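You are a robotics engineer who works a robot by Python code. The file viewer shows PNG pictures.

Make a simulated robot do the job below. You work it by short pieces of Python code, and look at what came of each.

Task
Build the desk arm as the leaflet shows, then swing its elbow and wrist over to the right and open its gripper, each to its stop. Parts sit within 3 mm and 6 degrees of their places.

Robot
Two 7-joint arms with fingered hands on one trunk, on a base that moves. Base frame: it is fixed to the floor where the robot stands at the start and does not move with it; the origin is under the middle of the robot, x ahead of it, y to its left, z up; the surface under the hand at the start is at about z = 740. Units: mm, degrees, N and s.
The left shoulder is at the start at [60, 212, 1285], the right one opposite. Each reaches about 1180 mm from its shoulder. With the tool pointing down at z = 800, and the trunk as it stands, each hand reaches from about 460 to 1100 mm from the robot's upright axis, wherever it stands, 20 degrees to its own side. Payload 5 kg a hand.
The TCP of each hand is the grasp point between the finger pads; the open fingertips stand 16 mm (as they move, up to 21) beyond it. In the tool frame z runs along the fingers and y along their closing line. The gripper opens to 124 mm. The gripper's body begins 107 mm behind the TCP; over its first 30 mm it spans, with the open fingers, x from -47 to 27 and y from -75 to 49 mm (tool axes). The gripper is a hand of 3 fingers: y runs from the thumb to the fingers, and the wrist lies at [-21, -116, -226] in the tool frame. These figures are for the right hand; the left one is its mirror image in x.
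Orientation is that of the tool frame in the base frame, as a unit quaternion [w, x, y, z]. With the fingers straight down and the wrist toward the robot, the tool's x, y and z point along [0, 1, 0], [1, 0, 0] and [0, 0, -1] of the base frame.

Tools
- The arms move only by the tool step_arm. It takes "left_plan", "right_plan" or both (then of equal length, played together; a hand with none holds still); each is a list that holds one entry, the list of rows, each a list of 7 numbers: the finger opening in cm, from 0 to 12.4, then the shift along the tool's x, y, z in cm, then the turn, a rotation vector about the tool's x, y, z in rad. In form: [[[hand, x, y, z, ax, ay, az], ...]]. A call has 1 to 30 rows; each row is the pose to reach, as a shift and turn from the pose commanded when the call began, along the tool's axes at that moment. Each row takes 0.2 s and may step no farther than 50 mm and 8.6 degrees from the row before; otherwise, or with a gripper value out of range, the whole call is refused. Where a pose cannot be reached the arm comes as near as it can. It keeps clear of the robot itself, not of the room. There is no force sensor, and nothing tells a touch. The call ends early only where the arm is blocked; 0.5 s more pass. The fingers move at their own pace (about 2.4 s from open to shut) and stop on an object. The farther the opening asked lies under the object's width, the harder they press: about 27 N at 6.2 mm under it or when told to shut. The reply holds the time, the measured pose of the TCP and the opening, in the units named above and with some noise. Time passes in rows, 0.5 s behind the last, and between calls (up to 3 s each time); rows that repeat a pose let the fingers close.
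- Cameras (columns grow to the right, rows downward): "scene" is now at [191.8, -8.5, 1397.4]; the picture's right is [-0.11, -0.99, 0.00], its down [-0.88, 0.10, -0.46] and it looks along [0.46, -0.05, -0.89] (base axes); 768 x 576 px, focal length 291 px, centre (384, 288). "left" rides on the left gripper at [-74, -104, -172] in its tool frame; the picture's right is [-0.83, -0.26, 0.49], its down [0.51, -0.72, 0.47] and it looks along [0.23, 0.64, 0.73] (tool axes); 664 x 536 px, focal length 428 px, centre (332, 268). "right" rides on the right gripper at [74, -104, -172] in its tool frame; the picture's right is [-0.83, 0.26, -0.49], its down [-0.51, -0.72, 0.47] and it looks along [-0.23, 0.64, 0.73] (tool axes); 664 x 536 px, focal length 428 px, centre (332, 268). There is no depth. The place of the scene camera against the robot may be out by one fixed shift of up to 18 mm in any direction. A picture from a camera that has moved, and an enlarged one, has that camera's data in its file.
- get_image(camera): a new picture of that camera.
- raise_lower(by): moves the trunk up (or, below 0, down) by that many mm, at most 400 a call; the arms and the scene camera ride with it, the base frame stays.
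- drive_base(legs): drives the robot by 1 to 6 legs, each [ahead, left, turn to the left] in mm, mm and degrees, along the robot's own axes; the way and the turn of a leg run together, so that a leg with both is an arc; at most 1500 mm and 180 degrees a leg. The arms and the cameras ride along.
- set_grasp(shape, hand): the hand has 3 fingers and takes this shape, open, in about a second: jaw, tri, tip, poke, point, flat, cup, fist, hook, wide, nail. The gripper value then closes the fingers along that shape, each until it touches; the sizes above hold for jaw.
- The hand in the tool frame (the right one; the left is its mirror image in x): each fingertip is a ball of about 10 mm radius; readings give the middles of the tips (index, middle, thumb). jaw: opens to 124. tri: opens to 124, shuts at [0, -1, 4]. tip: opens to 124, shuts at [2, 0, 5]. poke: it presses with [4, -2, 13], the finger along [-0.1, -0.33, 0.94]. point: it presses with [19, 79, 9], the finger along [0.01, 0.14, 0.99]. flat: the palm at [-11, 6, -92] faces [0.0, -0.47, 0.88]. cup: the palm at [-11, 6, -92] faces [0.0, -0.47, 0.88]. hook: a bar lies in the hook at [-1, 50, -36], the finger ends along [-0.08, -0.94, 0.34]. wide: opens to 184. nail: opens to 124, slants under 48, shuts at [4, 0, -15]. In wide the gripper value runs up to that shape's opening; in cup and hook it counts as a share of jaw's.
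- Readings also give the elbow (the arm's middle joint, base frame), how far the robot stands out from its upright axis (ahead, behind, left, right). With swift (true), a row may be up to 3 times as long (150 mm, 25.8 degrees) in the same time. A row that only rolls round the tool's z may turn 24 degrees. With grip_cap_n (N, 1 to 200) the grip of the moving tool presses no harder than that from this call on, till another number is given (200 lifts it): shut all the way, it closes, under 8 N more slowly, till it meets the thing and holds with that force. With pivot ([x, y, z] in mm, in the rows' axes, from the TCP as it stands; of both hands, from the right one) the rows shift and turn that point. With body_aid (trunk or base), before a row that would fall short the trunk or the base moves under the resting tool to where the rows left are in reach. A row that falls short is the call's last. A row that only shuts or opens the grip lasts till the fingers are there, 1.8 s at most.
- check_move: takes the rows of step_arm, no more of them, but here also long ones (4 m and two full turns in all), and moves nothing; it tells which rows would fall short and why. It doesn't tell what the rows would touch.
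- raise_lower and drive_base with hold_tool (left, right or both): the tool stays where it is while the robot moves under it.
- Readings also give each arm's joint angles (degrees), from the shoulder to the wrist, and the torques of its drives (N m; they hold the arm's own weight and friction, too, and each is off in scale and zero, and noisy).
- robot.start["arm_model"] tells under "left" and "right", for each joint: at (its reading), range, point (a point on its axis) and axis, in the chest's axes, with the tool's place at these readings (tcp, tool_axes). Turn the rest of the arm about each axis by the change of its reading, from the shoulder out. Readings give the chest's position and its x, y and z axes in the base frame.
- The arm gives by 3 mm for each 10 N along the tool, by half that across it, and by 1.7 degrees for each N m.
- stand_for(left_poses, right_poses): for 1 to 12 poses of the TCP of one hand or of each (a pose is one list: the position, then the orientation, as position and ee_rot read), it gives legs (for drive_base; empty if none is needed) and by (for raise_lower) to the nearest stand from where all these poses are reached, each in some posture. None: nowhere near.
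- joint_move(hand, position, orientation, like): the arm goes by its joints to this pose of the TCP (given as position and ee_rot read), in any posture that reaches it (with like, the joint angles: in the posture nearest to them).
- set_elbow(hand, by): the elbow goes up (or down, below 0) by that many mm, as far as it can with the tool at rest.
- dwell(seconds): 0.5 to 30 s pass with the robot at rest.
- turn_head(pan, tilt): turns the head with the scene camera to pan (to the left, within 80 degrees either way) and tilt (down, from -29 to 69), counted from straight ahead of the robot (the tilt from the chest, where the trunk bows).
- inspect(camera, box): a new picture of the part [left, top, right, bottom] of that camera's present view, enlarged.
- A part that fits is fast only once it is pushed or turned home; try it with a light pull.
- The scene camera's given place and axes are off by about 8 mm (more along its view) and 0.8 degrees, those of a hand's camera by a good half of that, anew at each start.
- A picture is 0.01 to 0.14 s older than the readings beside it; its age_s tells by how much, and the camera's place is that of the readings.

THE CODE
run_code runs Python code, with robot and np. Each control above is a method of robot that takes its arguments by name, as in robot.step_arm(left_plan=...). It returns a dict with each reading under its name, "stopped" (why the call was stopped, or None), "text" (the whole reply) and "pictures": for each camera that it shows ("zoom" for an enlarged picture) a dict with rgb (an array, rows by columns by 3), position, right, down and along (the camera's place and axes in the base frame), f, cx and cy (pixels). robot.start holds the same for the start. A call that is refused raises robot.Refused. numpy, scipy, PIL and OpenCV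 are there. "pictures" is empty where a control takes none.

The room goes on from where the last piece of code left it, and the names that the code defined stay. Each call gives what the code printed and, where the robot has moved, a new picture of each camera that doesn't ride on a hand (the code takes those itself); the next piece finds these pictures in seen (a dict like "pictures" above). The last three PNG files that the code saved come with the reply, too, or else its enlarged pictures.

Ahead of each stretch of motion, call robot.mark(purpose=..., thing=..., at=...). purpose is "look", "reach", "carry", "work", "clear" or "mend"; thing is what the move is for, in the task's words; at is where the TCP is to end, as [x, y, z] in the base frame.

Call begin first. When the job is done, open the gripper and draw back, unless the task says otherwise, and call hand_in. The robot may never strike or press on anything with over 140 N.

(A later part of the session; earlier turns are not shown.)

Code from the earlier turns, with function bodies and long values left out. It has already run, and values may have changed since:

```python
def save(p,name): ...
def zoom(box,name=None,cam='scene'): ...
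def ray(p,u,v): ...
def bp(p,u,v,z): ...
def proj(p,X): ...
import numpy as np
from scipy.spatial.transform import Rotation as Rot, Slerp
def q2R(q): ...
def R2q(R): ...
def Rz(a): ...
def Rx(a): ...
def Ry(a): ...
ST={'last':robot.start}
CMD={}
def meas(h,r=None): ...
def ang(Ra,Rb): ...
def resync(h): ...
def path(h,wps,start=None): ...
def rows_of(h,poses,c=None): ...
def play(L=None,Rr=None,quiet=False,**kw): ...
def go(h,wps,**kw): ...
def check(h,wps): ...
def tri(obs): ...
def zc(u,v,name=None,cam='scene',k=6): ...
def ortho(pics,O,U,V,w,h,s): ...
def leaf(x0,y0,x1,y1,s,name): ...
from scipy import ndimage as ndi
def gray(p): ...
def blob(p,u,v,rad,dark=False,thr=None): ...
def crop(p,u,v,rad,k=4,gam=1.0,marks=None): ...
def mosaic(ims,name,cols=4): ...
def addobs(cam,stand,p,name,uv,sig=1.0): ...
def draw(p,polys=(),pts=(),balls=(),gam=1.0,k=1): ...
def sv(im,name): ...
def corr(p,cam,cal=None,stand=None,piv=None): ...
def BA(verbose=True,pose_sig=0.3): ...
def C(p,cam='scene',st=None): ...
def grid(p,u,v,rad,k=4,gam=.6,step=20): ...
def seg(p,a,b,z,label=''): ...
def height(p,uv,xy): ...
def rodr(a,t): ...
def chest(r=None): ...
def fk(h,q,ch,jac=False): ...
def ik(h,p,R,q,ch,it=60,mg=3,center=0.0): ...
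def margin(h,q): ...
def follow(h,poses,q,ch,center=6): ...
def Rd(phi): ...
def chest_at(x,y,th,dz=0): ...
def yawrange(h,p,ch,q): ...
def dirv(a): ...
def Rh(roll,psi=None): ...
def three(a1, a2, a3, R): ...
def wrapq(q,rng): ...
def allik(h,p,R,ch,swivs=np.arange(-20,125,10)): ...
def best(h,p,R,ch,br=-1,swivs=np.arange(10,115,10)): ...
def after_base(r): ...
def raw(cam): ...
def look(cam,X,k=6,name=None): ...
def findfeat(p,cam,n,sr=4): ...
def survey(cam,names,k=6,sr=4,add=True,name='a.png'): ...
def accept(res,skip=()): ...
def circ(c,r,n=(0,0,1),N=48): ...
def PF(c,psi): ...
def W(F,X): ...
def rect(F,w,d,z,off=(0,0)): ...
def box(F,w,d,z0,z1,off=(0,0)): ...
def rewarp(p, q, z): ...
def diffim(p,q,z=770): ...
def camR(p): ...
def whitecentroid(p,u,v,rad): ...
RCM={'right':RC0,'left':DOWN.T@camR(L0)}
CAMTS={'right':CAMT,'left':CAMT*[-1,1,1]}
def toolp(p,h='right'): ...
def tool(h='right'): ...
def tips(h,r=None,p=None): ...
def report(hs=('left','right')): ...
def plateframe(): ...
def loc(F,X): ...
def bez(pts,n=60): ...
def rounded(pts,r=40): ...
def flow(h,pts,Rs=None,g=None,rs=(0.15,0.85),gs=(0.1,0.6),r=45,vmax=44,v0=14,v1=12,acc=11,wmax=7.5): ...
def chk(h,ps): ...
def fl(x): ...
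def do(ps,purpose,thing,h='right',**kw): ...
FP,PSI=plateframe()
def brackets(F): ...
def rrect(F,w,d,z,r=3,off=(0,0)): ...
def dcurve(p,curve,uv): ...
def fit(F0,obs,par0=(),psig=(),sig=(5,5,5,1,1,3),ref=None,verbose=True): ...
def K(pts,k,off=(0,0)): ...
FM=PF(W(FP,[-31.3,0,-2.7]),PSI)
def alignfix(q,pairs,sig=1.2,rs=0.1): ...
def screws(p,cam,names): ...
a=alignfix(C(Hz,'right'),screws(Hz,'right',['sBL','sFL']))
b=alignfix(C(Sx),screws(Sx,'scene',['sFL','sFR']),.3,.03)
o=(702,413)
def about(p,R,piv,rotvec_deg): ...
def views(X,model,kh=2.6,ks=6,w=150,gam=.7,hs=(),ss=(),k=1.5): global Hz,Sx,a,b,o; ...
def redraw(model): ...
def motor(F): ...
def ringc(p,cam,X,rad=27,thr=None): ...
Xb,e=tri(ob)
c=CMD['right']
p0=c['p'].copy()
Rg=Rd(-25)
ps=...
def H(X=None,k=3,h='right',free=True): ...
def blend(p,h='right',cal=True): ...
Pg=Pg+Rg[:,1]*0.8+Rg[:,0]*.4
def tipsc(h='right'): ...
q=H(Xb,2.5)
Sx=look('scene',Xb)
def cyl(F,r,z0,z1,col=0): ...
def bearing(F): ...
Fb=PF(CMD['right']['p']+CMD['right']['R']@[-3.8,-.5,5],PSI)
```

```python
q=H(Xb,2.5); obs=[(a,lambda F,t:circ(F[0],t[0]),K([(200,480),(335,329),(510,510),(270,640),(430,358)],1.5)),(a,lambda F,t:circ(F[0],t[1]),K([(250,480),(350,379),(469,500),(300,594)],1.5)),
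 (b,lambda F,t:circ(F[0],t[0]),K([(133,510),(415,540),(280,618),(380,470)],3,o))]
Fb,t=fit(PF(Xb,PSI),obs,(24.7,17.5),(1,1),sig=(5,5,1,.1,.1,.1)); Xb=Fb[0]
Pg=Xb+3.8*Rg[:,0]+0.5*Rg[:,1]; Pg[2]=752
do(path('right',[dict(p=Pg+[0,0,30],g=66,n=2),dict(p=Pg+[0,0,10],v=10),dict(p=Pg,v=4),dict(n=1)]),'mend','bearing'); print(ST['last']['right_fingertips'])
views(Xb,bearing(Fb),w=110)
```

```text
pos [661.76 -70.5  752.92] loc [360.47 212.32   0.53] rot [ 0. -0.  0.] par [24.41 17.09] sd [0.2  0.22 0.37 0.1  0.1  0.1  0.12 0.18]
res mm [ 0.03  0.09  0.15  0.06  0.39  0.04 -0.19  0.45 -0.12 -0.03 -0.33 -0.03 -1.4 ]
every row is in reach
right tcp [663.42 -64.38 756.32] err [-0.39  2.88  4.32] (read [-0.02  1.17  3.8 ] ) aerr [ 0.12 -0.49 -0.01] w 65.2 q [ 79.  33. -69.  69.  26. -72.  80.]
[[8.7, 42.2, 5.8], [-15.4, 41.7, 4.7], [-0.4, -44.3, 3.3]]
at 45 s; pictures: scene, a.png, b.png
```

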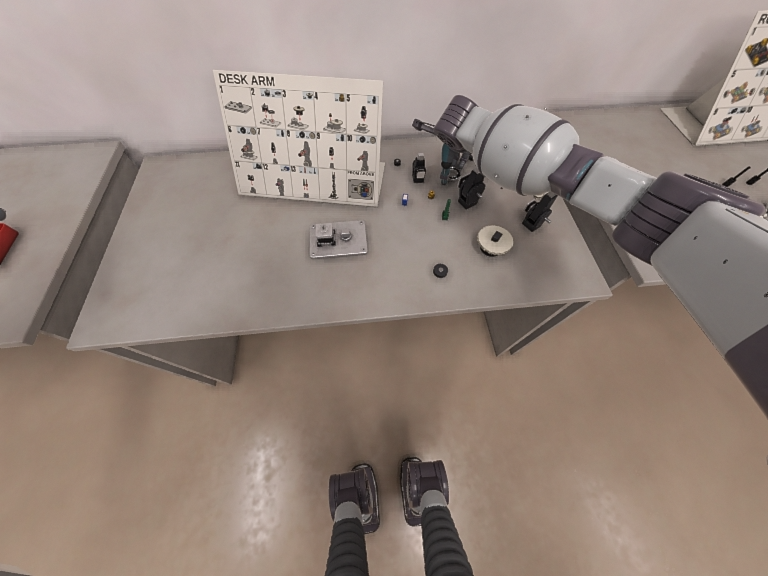

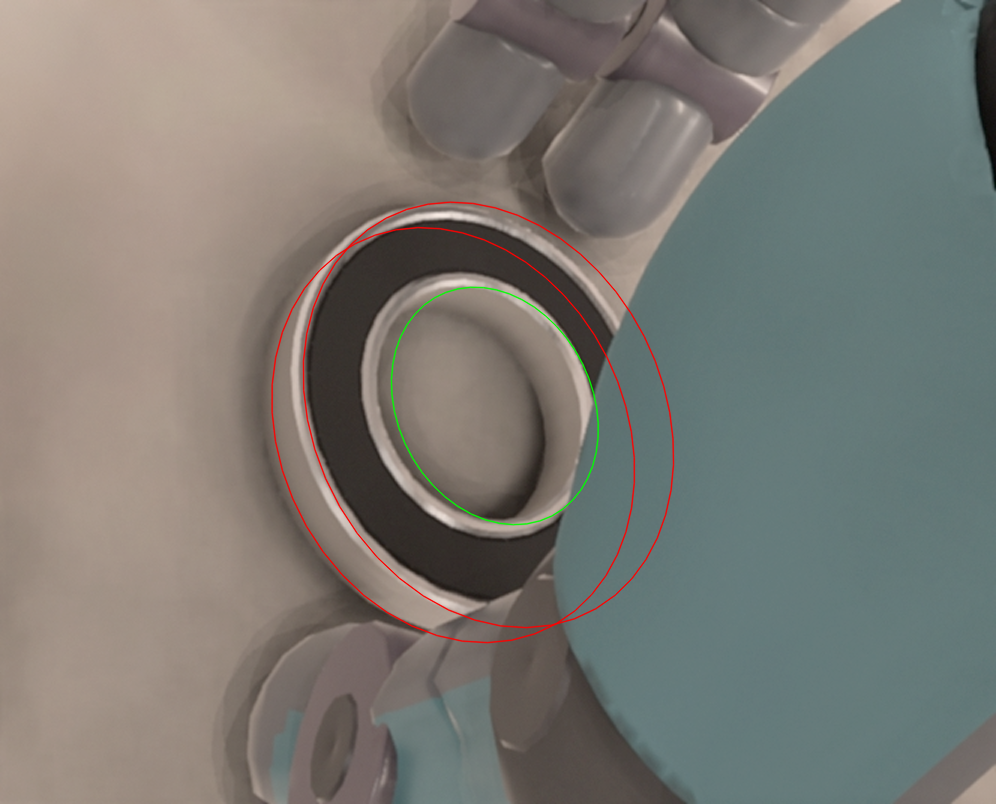

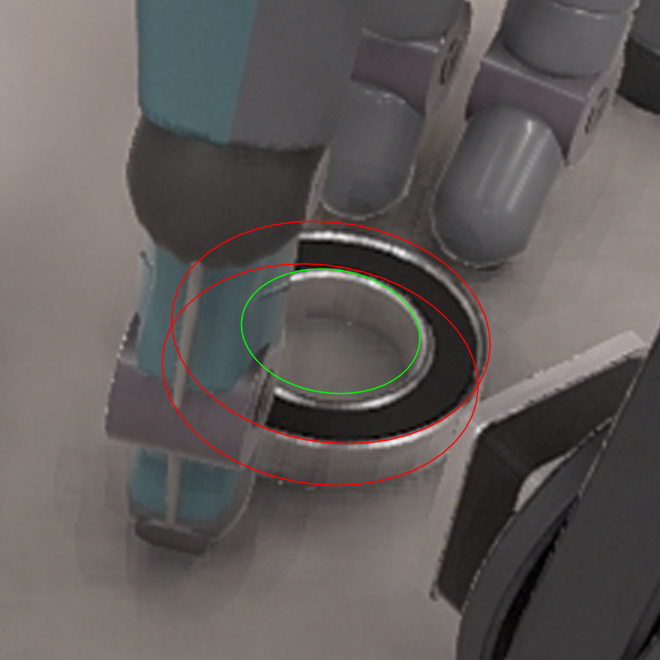

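```python
Pg[2]=754.5
robot.mark(purpose='mend',thing='bearing',at=fl(Pg))
go('right',[dict(p=Pg,n=1),dict(g=0,n=2)],grip_cap_n=6); print(ST['last']['right_fingertips'],ST['last']['clock'])
views(Xb,bearing(Fb),w=110)
```

```text
right tcp [662.56 -66.29 756.94] err [-1.26  0.98  2.44] (read [-0.22  0.97  1.8 ] ) aerr [ 0.03 -0.27  0.03] w 50.5 q [ 79.  33. -69.  70.  26. -72.  80.]
[[8.9, 35.0, 4.5], [-15.9, 32.9, 5.0], [0.1, -37.5, 2.0]] 46.3
at 46 s; pictures: scene, a.png, b.png
```

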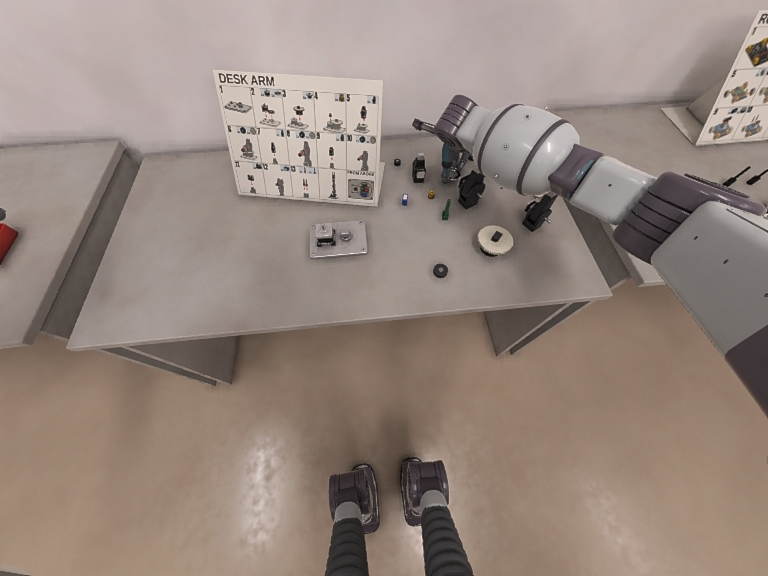

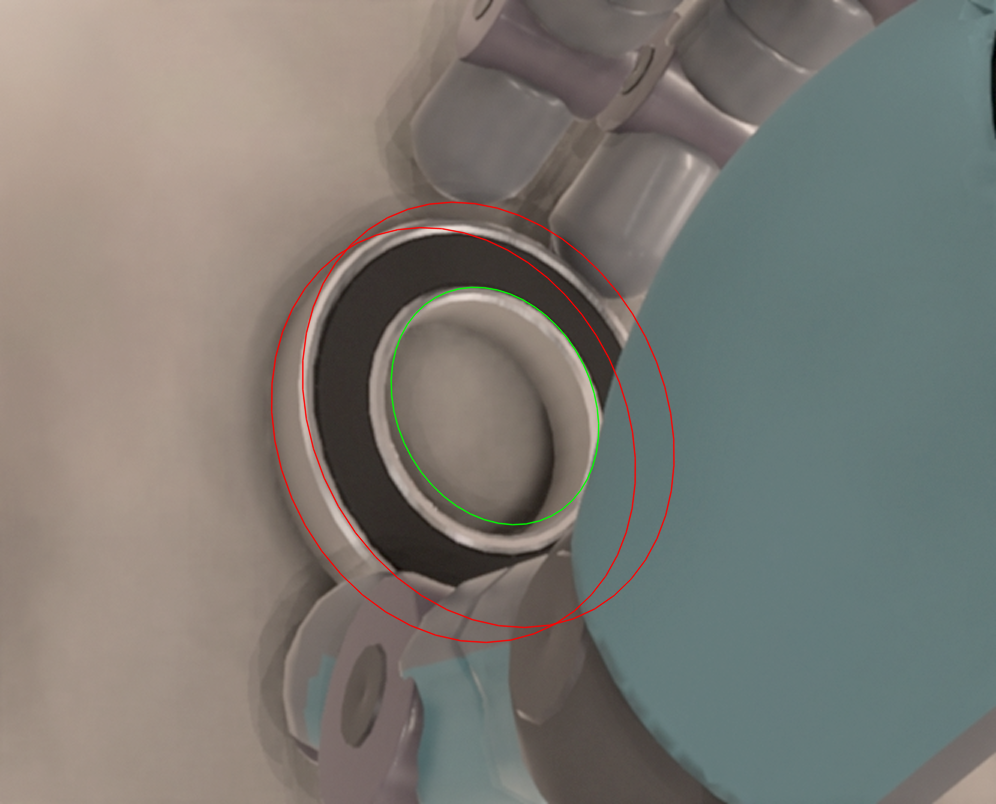

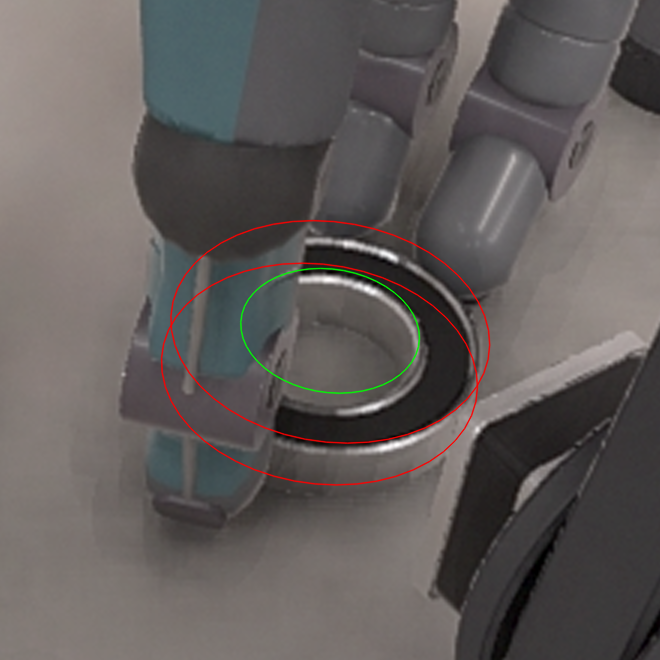

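```python
do(path('right',[dict(p=Pg+[0,0,3],v=1.5),dict(p=Pg+[0,0,20],v=6)]),'carry','bearing'); print(ST['last']['right_fingertips'])
Fb=PF(CMD['right']['p']+CMD['right']['R']@[-4,-1,5.5],PSI)
views(Fb[0],bearing(Fb),w=110)
```

```text
every row is in reach
right tcp [663.67 -65.88 774.27] err [-0.15  1.38 -0.23] (read [0.68 0.67 0.2 ] ) aerr [-0.07 -0.03 -0.06] w 26.7 q [ 80.  34. -70.  71.  28. -73.  80.]
[[9.4, 21.5, 5.0], [-14.8, 23.4, 4.3], [-0.4, -25.2, 4.1]]
at 48 s; pictures: scene, a.png, b.png
```

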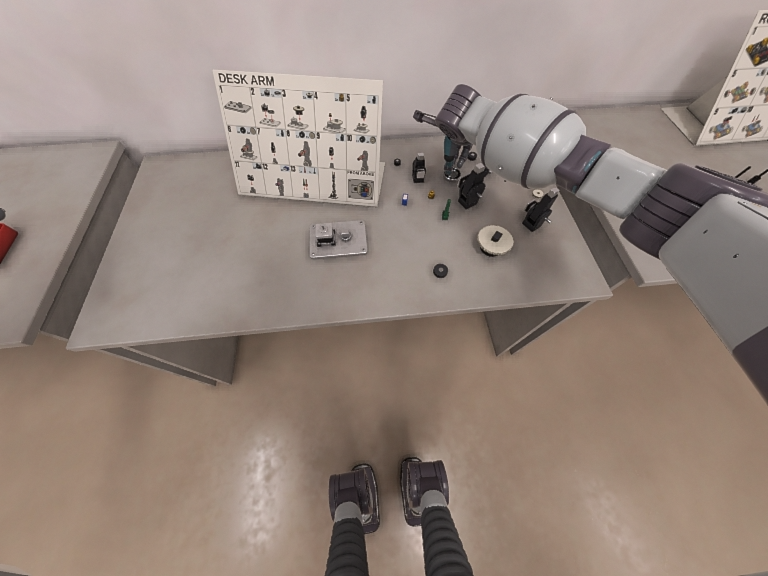

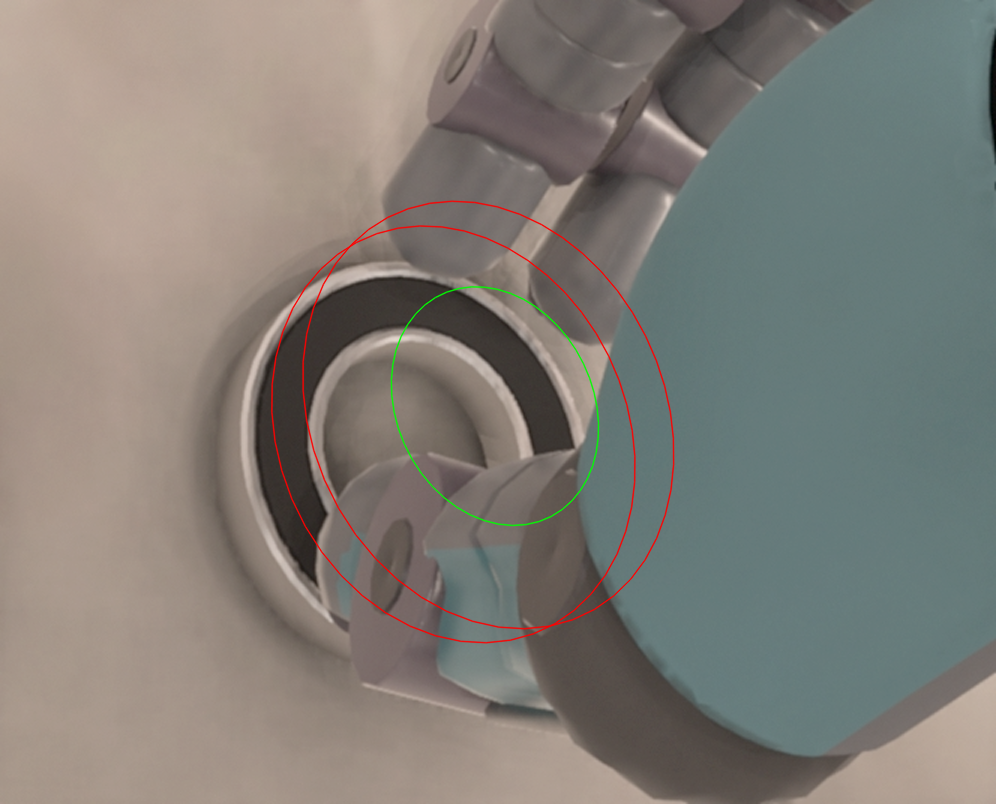

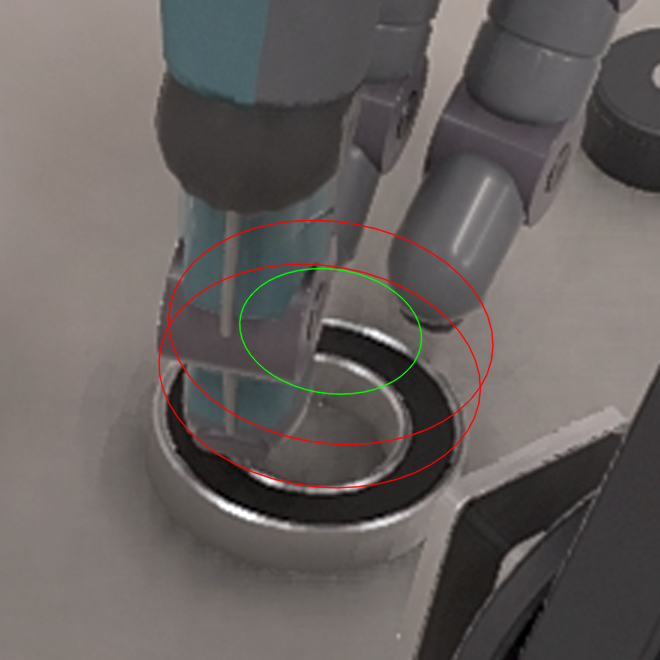

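```python
obs=[(a,lambda F,t:circ(F[0],24.4),K([(256,440),(390,277),(573,440),(300,570),(480,305)],1.5)),(a,lambda F,t:circ(F[0],17.1),K([(308,430),(400,327),(533,450)],1.5)),
 (b,lambda F,t:circ(F[0],24.4),K([(166,410),(452,440),(310,521),(410,360)],3,o))]
Fb,t=fit(PF([Xb[0],Xb[1],750.5],PSI),obs,sig=(5,5,.3,.1,.1,.1)); Xb=Fb[0]
Rt=Rg@Rx(-2); Pg=Xb+3.8*Rg[:,0]+1.0*Rg[:,1]; Pg[2]=753.7
do(path('right',[dict(g=64,n=1),dict(p=Pg+[0,0,8],R=Rt,v=8),dict(p=Pg,v=4)]),'mend','bearing',grip_cap_n=200); print(ST['last']['right_fingertips'],ST['last']['clock'])
go('right',[dict(g=0,n=7)],grip_cap_n=7); print(ST['last']['right_fingertips'],ST['last']['clock'])
views(Xb,bearing(Fb),w=110)
```

```text
pos [660.14 -70.01 750.6 ] loc [359.64 210.85  -1.79] rot [0. 0. 0.] par [] sd [0.29 0.19 0.3  0.1  0.1  0.1 ]
res mm [ 0.5  -0.02 -0.04  0.8  -0.31  0.45 -0.    0.11 -0.52  0.85 -0.51  0.77]
every row is in reach
right tcp [661.58 -64.79 758.2 ] err [-1.07  2.2   4.5 ] (read [-0.25 -0.11  4.4 ] ) aerr [0.14 0.22 0.03] w 61.4 q [ 79.  34. -70.  71.  25. -72.  82.]
[[9.3, 41.1, 5.1], [-15.4, 42.5, 5.2], [-1.4, -42.9, 3.9]] 51.0
right tcp [660.86 -64.74 757.63] err [-1.79  2.25  3.93] (read [-1.45  1.19  4.  ] ) aerr [0.12 0.3  0.2 ] w 42.7 q [ 79.  34. -70.  71.  25. -72.  82.]
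[[8.5, 27.3, 4.6], [-15.3, 28.8, 4.6], [0.0, -38.5, 4.8]] 53.6
at 54 s; pictures: scene, a.png, b.png
```

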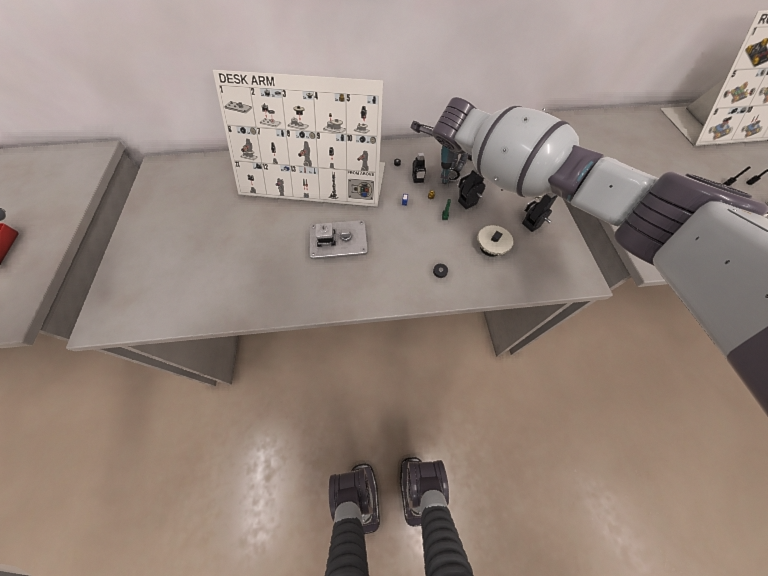

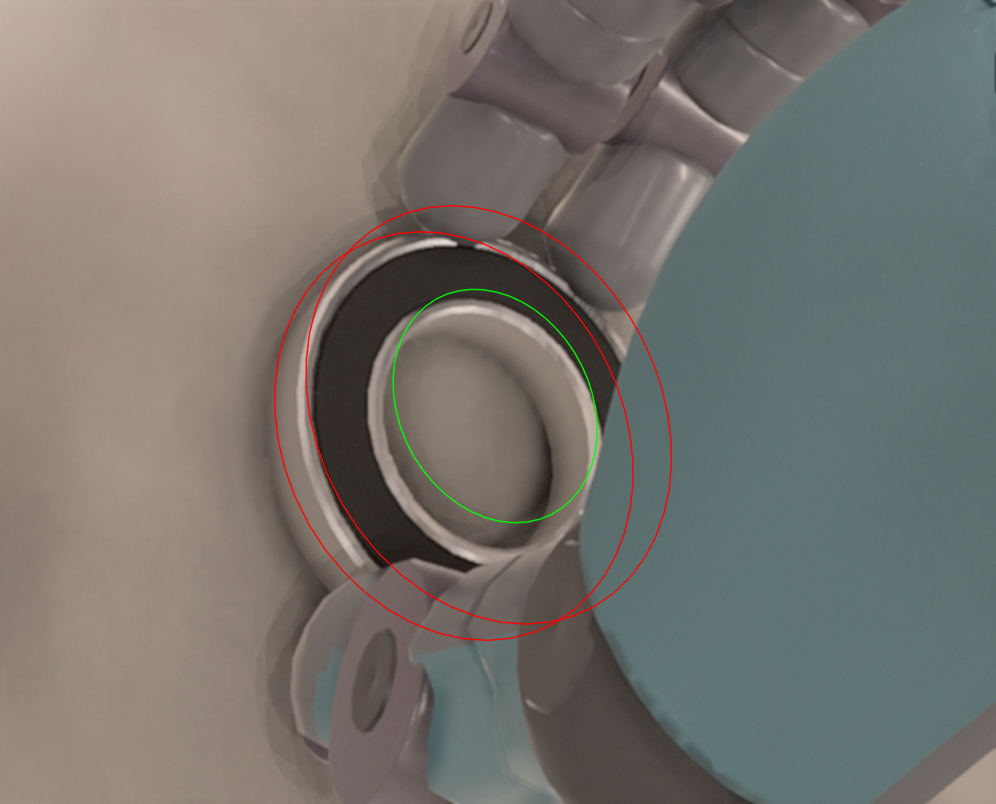

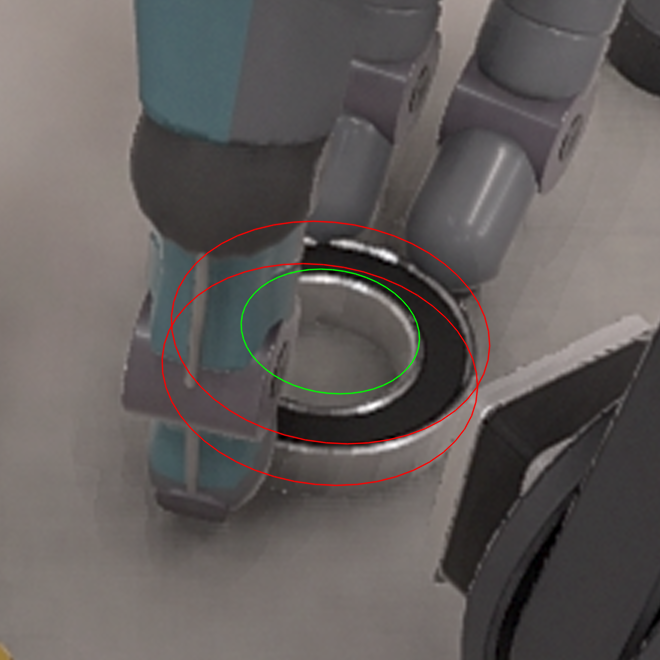

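```python
do(path('right',[dict(p=Pg+[0,0,6],v=2),dict(p=Pg+[0,0,15],v=4.5)]),'carry','bearing'); print(ST['last']['right_fingertips'])
Fb=PF(CMD['right']['p']+CMD['right']['R']@[-4,-4,7],PSI)
views(Fb[0],bearing(Fb),w=110)
```

```text
every row is in reach
right tcp [662.33 -67.19 768.23] err [-0.33 -0.2  -0.47] (read [-0.95  0.29 -0.5 ] ) aerr [-0.05  0.17  0.08] w 30.2 q [ 79.  34. -70.  72.  25. -73.  82.]
[[8.7, 19.2, 5.1], [-14.9, 22.5, 4.4], [0.5, -26.0, 2.9]]
at 55 s; pictures: scene, a.png, b.png
```

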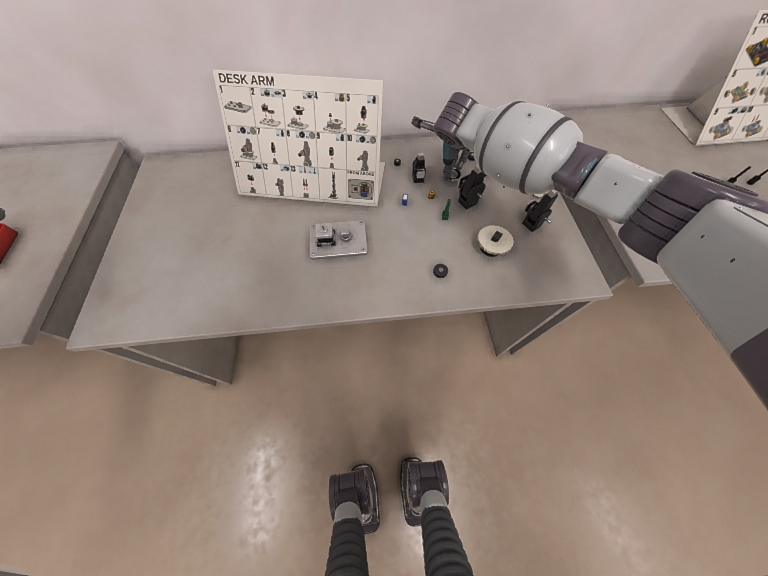

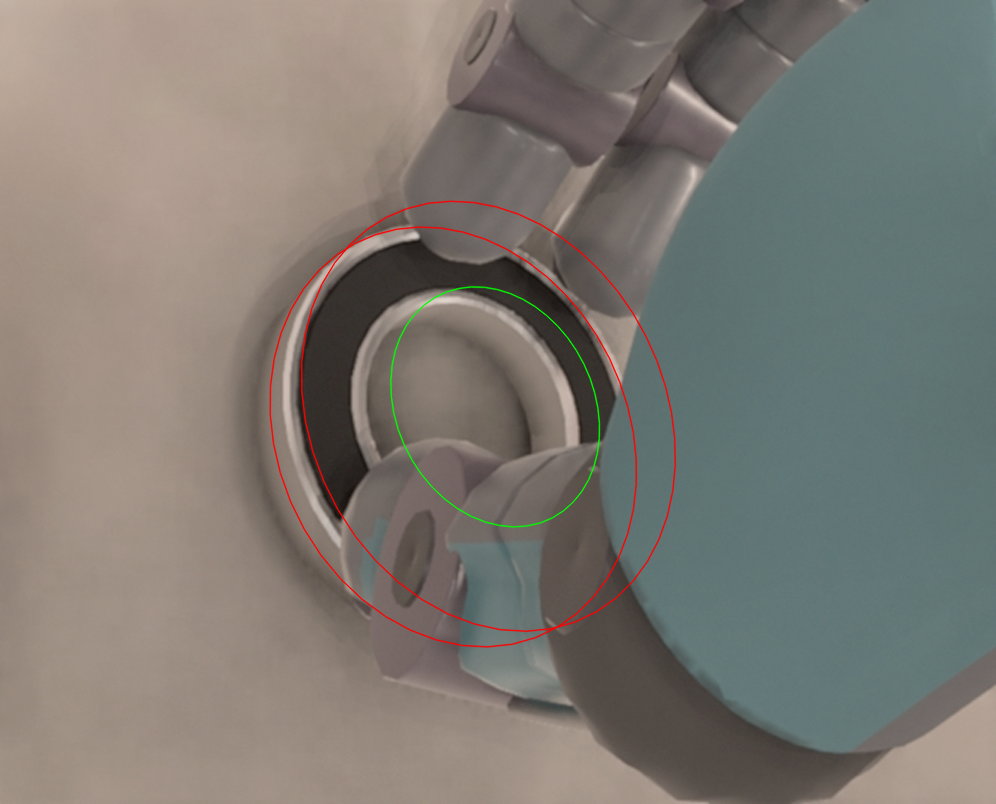

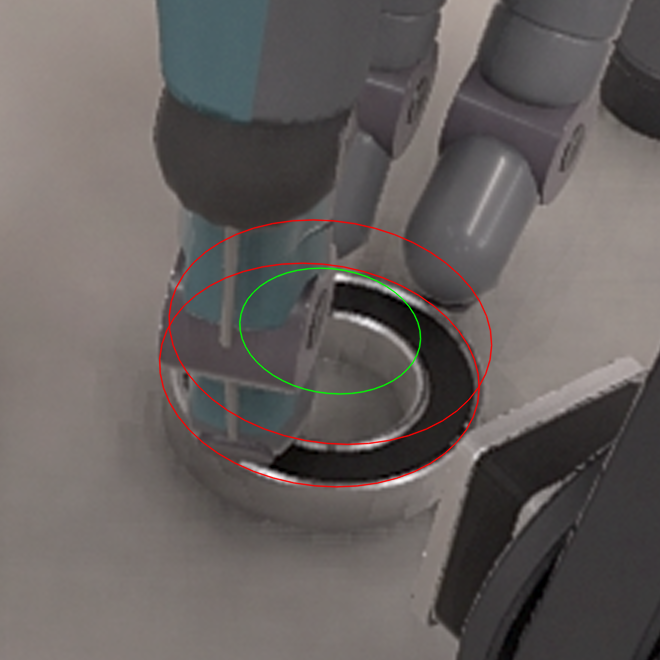

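```python
P1=np.array([Xb[0],Xb[1],788.])
do(path('right',[dict(p=P1,R=Rg,g=30,v=10)]),'mend','bearing',grip_cap_n=200,quiet=True)
def shape(s,h='right'):
    r=robot.set_grasp(shape=s,hand=h); ST['last']=r; CMD[h]['g']=124. if s!='wide' else 184.; print(r[h+'_gripper_width'],r[h+'_fingertips'],r['clock']); return r
r=shape('nail'); report(['right'])
go('right',[dict(g=62,n=1)]); print(ST['last']['right_fingertips'])
sv(draw(H(),balls=[(X,9.5) for X in tipsc()],k=1.5,gam=.7),'a.png'); Sx=look('scene',P1); sv(draw(C(Sx),balls=[(X,9.5) for X in tipsc()],k=3,gam=.7)[400:1300,700:1600],'b.png')
```

```text
every row is in reach
122.9 [[1.1, 70.1, 2.9], [-13.0, -5.1, -51.1], [-0.3, -71.5, 2.5]] 57.7
right tcp [659.7  -70.32 787.96] err [-0.44 -0.31 -0.04] (read [ 1.96 -1.09  0.5 ] ) aerr [-0.04  0.11  0.02] w 122.9 q [ 81.  35. -69.  73.  28. -75.  80.]
right tcp [659.72 -70.27 787.93] err [-0.43 -0.26 -0.07] (read [ 1.96 -1.09  0.4 ] ) aerr [-0.03  0.11  0.04] w 62.4 q [ 81.  35. -69.  73.  28. -75.  80.]
[[1.5, 39.9, -2.9], [-13.2, -3.9, -56.3], [-0.8, -40.4, -4.0]]
at 59 s; pictures: scene, a.png, b.png
```

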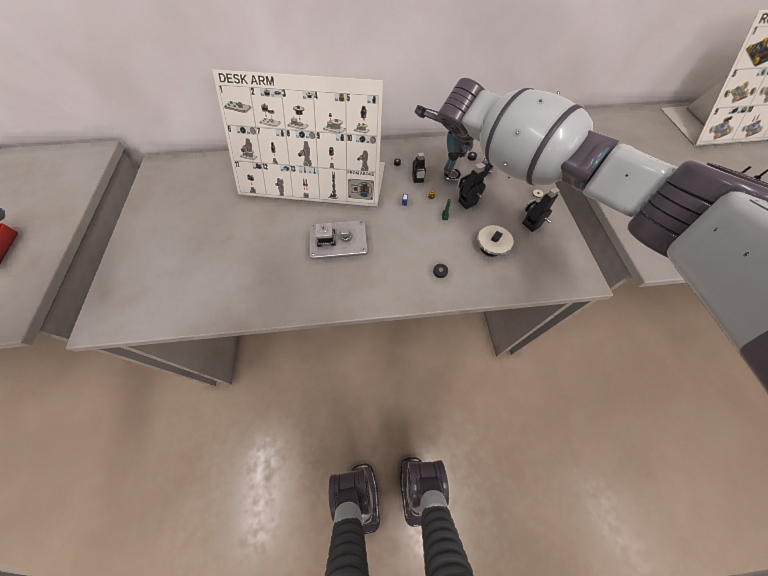

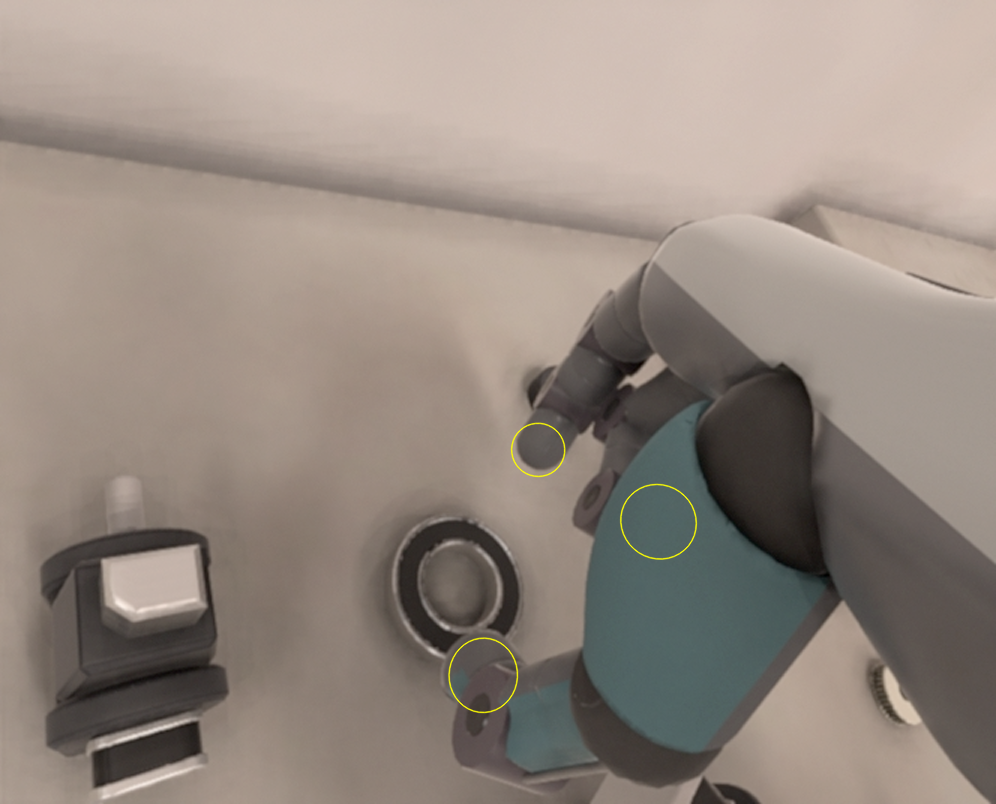

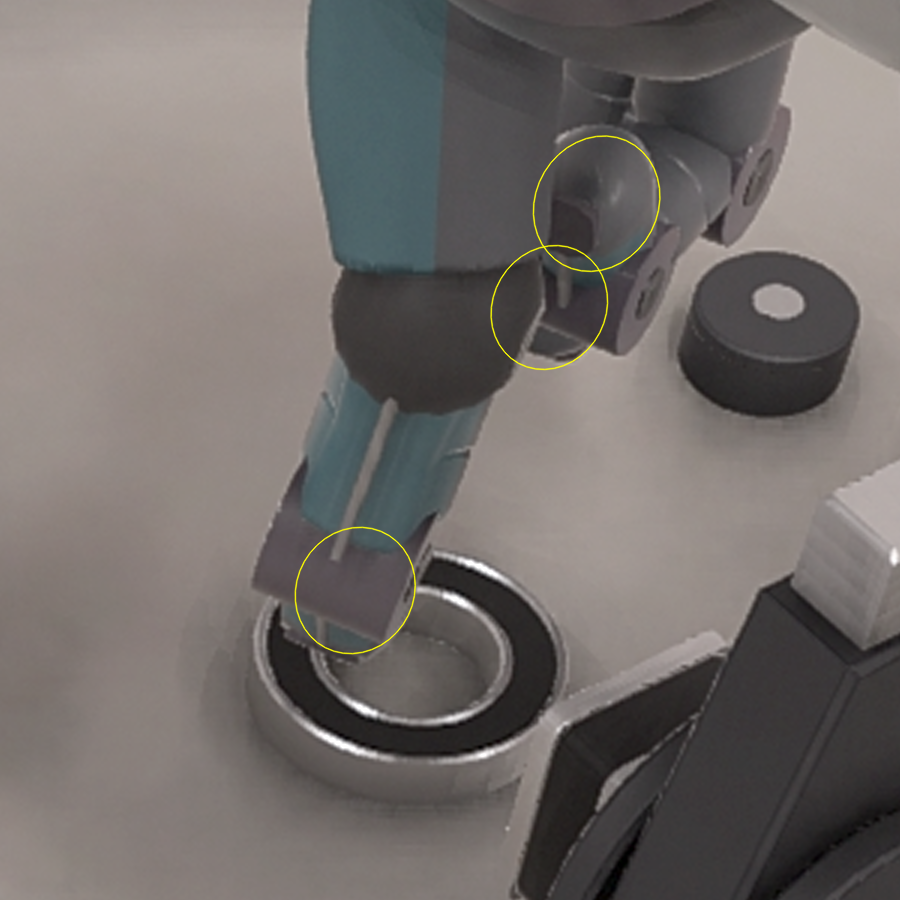

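```python
T=tipsc(); ims=[]
for X in (T[0],T[2]):
    q=H(X,6); ims.append(draw(q,gam=.7,pts=[X]))
mosaic(ims,'a.png')
q=C(look('scene',T[1])); u,v=proj(q,T[1]); sv(crop(q,u,v+10,50,8,.6),'b.png')
ims=[]
for X in tips('left'):
    q=C(look('left',X,6),'left'); ims.append(draw(q,gam=.7,pts=[X]))
mosaic(ims,'c.png')
```

```text
at 59 s; pictures: a.png, b.png, c.png
```

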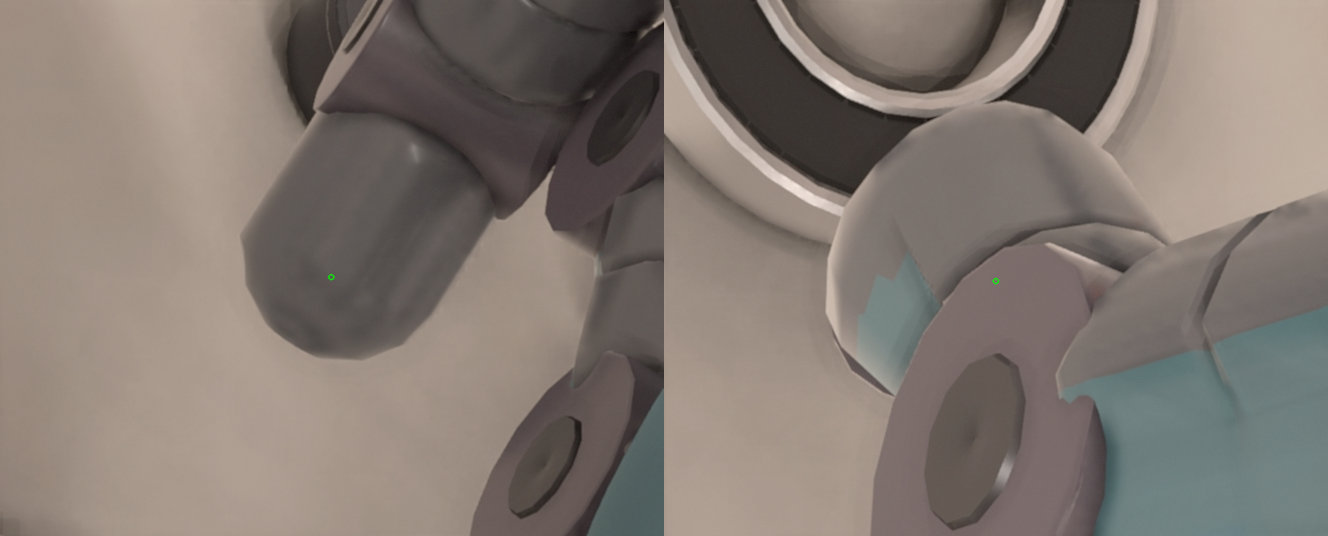

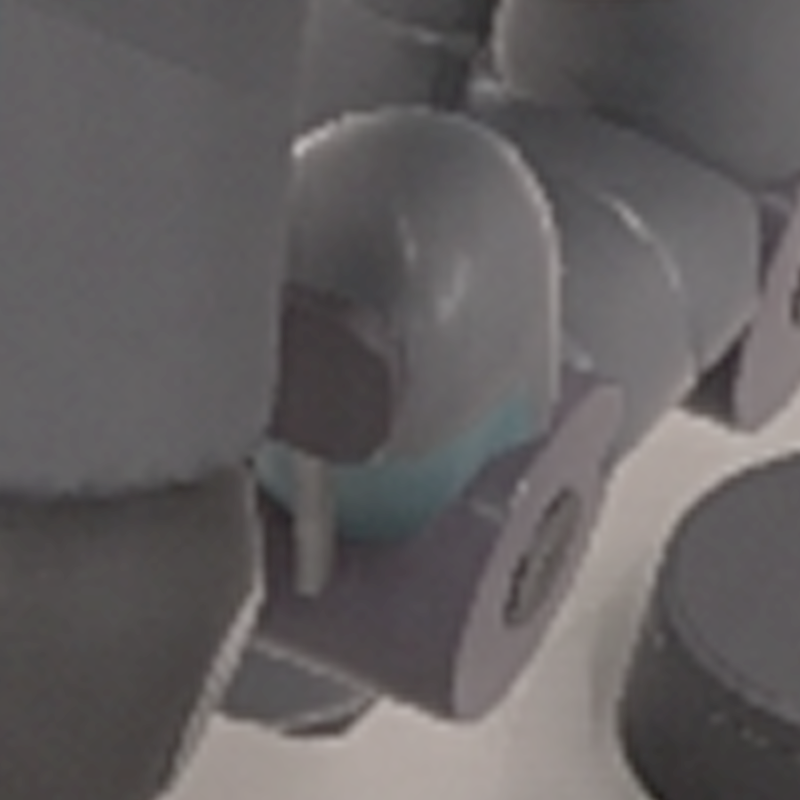

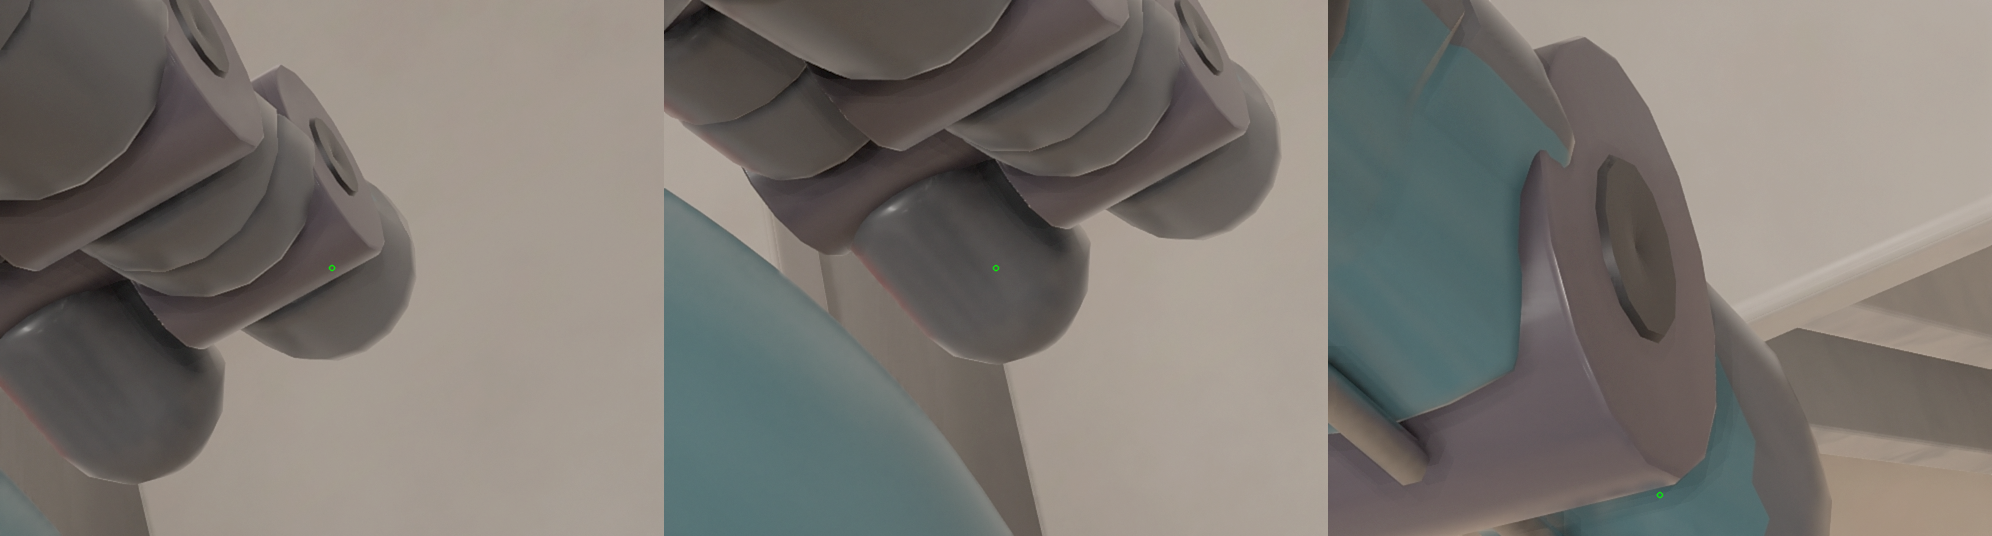

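```python
def edgefit(views_,F0,curves,sr=1.5,sig=(5,5,5,.1,.1,.1),par0=(),psig=(),it=3,verbose=True,mask=None,minq=6):
    """curves: list of (f(F,par)->polyline, sign[, picture indices]); sign +1: brighter to the outside (right of travel in 3D ccw from above), -1 darker, 0 any"""
    F=F0; par=np.array(par0,float)
    for k in range(it):
        obs=[]
        for vi,q in enumerate(views_):
            g=ndi.gaussian_filter(gray(q),1.0); s=q['f']/np.linalg.norm(F[0]-q['position']); n=max(2,int(np.ceil(sr*s/(1+k*.6))))
            for cv in curves:
                if len(cv)>2 and vi not in cv[2]: continue
                c=np.array(cv[0](F,par)); uv=proj(q,c); cen=uv.mean(0); mid=(uv[1:]+uv[:-1])/2; d=np.diff(uv,axis=0); L=np.linalg.norm(d,axis=1); keep=[]
                for m,dd,l in zip(mid,d,L):
                    if l<1e-3: continue
                    nn=np.array([dd[1],-dd[0]])/l
                    if nn@(m-cen)<0: nn=-nn
                    t=np.arange(-n,n+.1,.25); pts=m+t[:,None]*nn
                    if (pts<2).any() or (pts[:,0]>g.shape[1]-3).any() or (pts[:,1]>g.shape[0]-3).any(): continue
                    if mask is not None and mask(q,m): continue
                    pr=ndi.map_coordinates(g,[pts[:,1]-.5,pts[:,0]-.5],order=1); gr=np.gradient(pr)*4; gr=gr*cv[1] if cv[1] else np.abs(gr); i=gr.argmax()
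                    if gr[i]>minq and 0<i<len(t)-1: keep.append(pts[i])
                if keep: obs.append((q,cv[0],keep))
        import io,contextlib
        buf=io.StringIO()
        with contextlib.redirect_stdout(buf): F,par=fit(F if k else F0,obs,par if len(par) else (),psig,sig=sig)
    if verbose: print(buf.getvalue().split('res mm')[0].strip(),'n',[len(o[2]) for o in obs])
    ST['edges']=obs
    return F,par
qh=H(Xb,3); qs=C(look('scene',Xb))
Fb,t=edgefit([qh,qs],PF(Xb,PSI),[(lambda F,t:circ(F[0],t[0]),1),(lambda F,t:circ(F[0],t[1]),-1)],sr=3,par0=(24.4,17.1),psig=(.5,.5),minq=10)
Xb=Fb[0]; Pg=Xb-0.5*Rg[:,0]; Pg[2]=746.0; Rt=Rg@Rx(0.7)
do(path('right',[dict(p=Pg+[0,0,14],R=Rt,g=59,v=14),dict(p=Pg,v=5)]),'mend','bearing'); print(ST['last']['right_fingertips'],ST['last']['clock'])
views(Xb,bearing(Fb),w=110)
```

```text
pos [659.37 -71.56 749.82] loc [360.99 209.76  -2.57] rot [0. 0. 0.] par [25.07 17.24] sd [0.07 0.06 0.09 0.1  0.1  0.1  0.04 0.05] n [41, 46, 39, 36]
every row is in reach
right tcp [658.55 -71.06 746.4 ] err [-0.62  0.96  0.4 ] (read [-0.96  0.32  0.3 ] ) aerr [-0.17  0.17  0.09] w 59.1 q [ 79.  34. -69.  69.  27. -71.  80.]
[[1.1, 38.5, -5.7], [-13.2, -4.0, -56.8], [1.1, -40.9, -6.1]] 61.1
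at 61 s; pictures: scene, a.png, b.png
```

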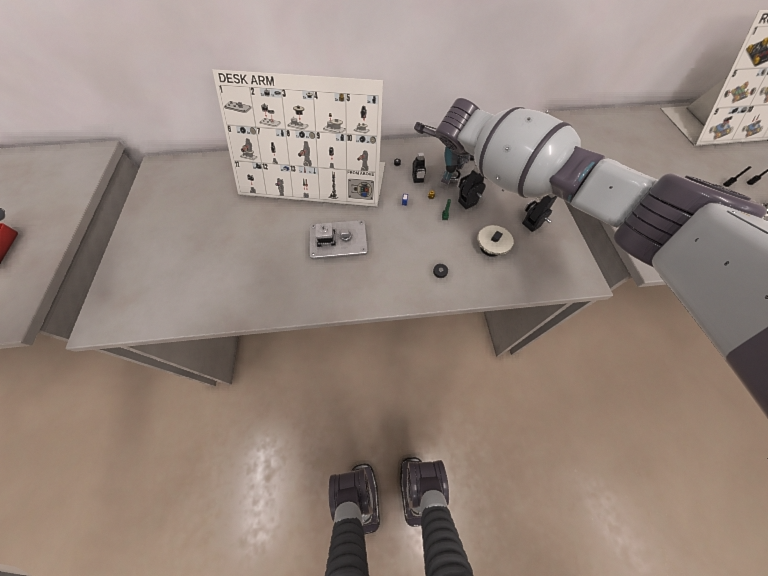

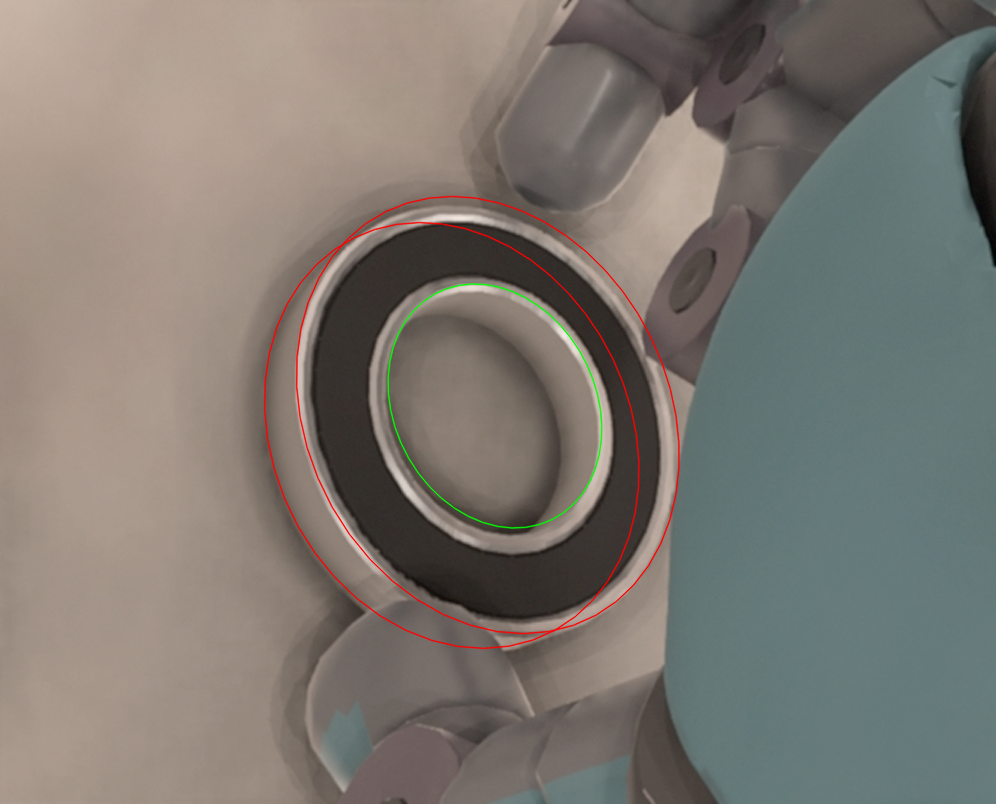

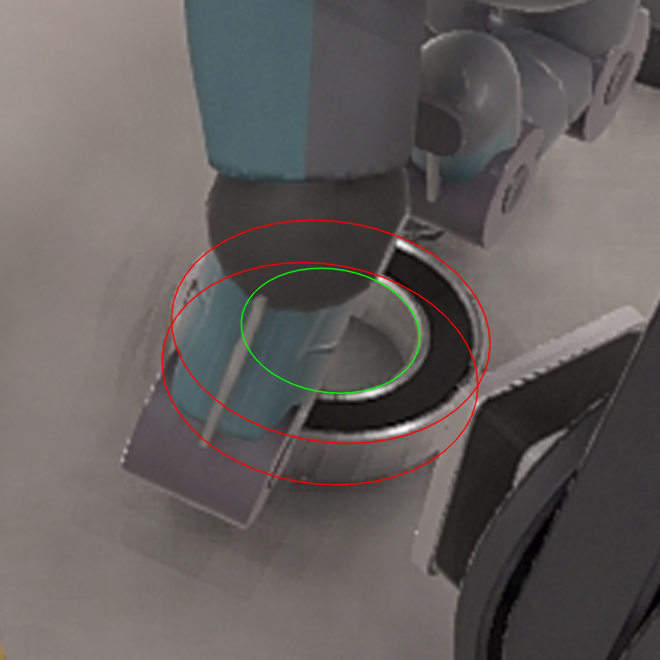

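```python
robot.mark(purpose='mend',thing='bearing',at=fl([Pg[0],Pg[1],738.5]))
xy=Pg*[1,1,0]
go('right',[dict(p=xy+[0,0,741.3],g=55.8,n=2),dict(p=xy+[0,0,738.5],g=52.5,n=2),dict(n=1)],grip_cap_n=10); print(ST['last']['right_fingertips'],ST['last']['clock'])
views(Xb,bearing(Fb),w=110)
```

```text
right tcp [658.95 -71.76 742.66] err [-0.21  0.26  4.16] (read [0.74 0.62 5.5 ] ) aerr [-0.2  -0.31 -0.03] w 55.7 q [ 78.  34. -69.  69.  27. -71.  80.]
[[2.1, 34.5, -8.7], [-13.6, -4.6, -68.7], [2.1, -35.0, -9.7]] 62.6
at 63 s; pictures: scene, a.png, b.png
```

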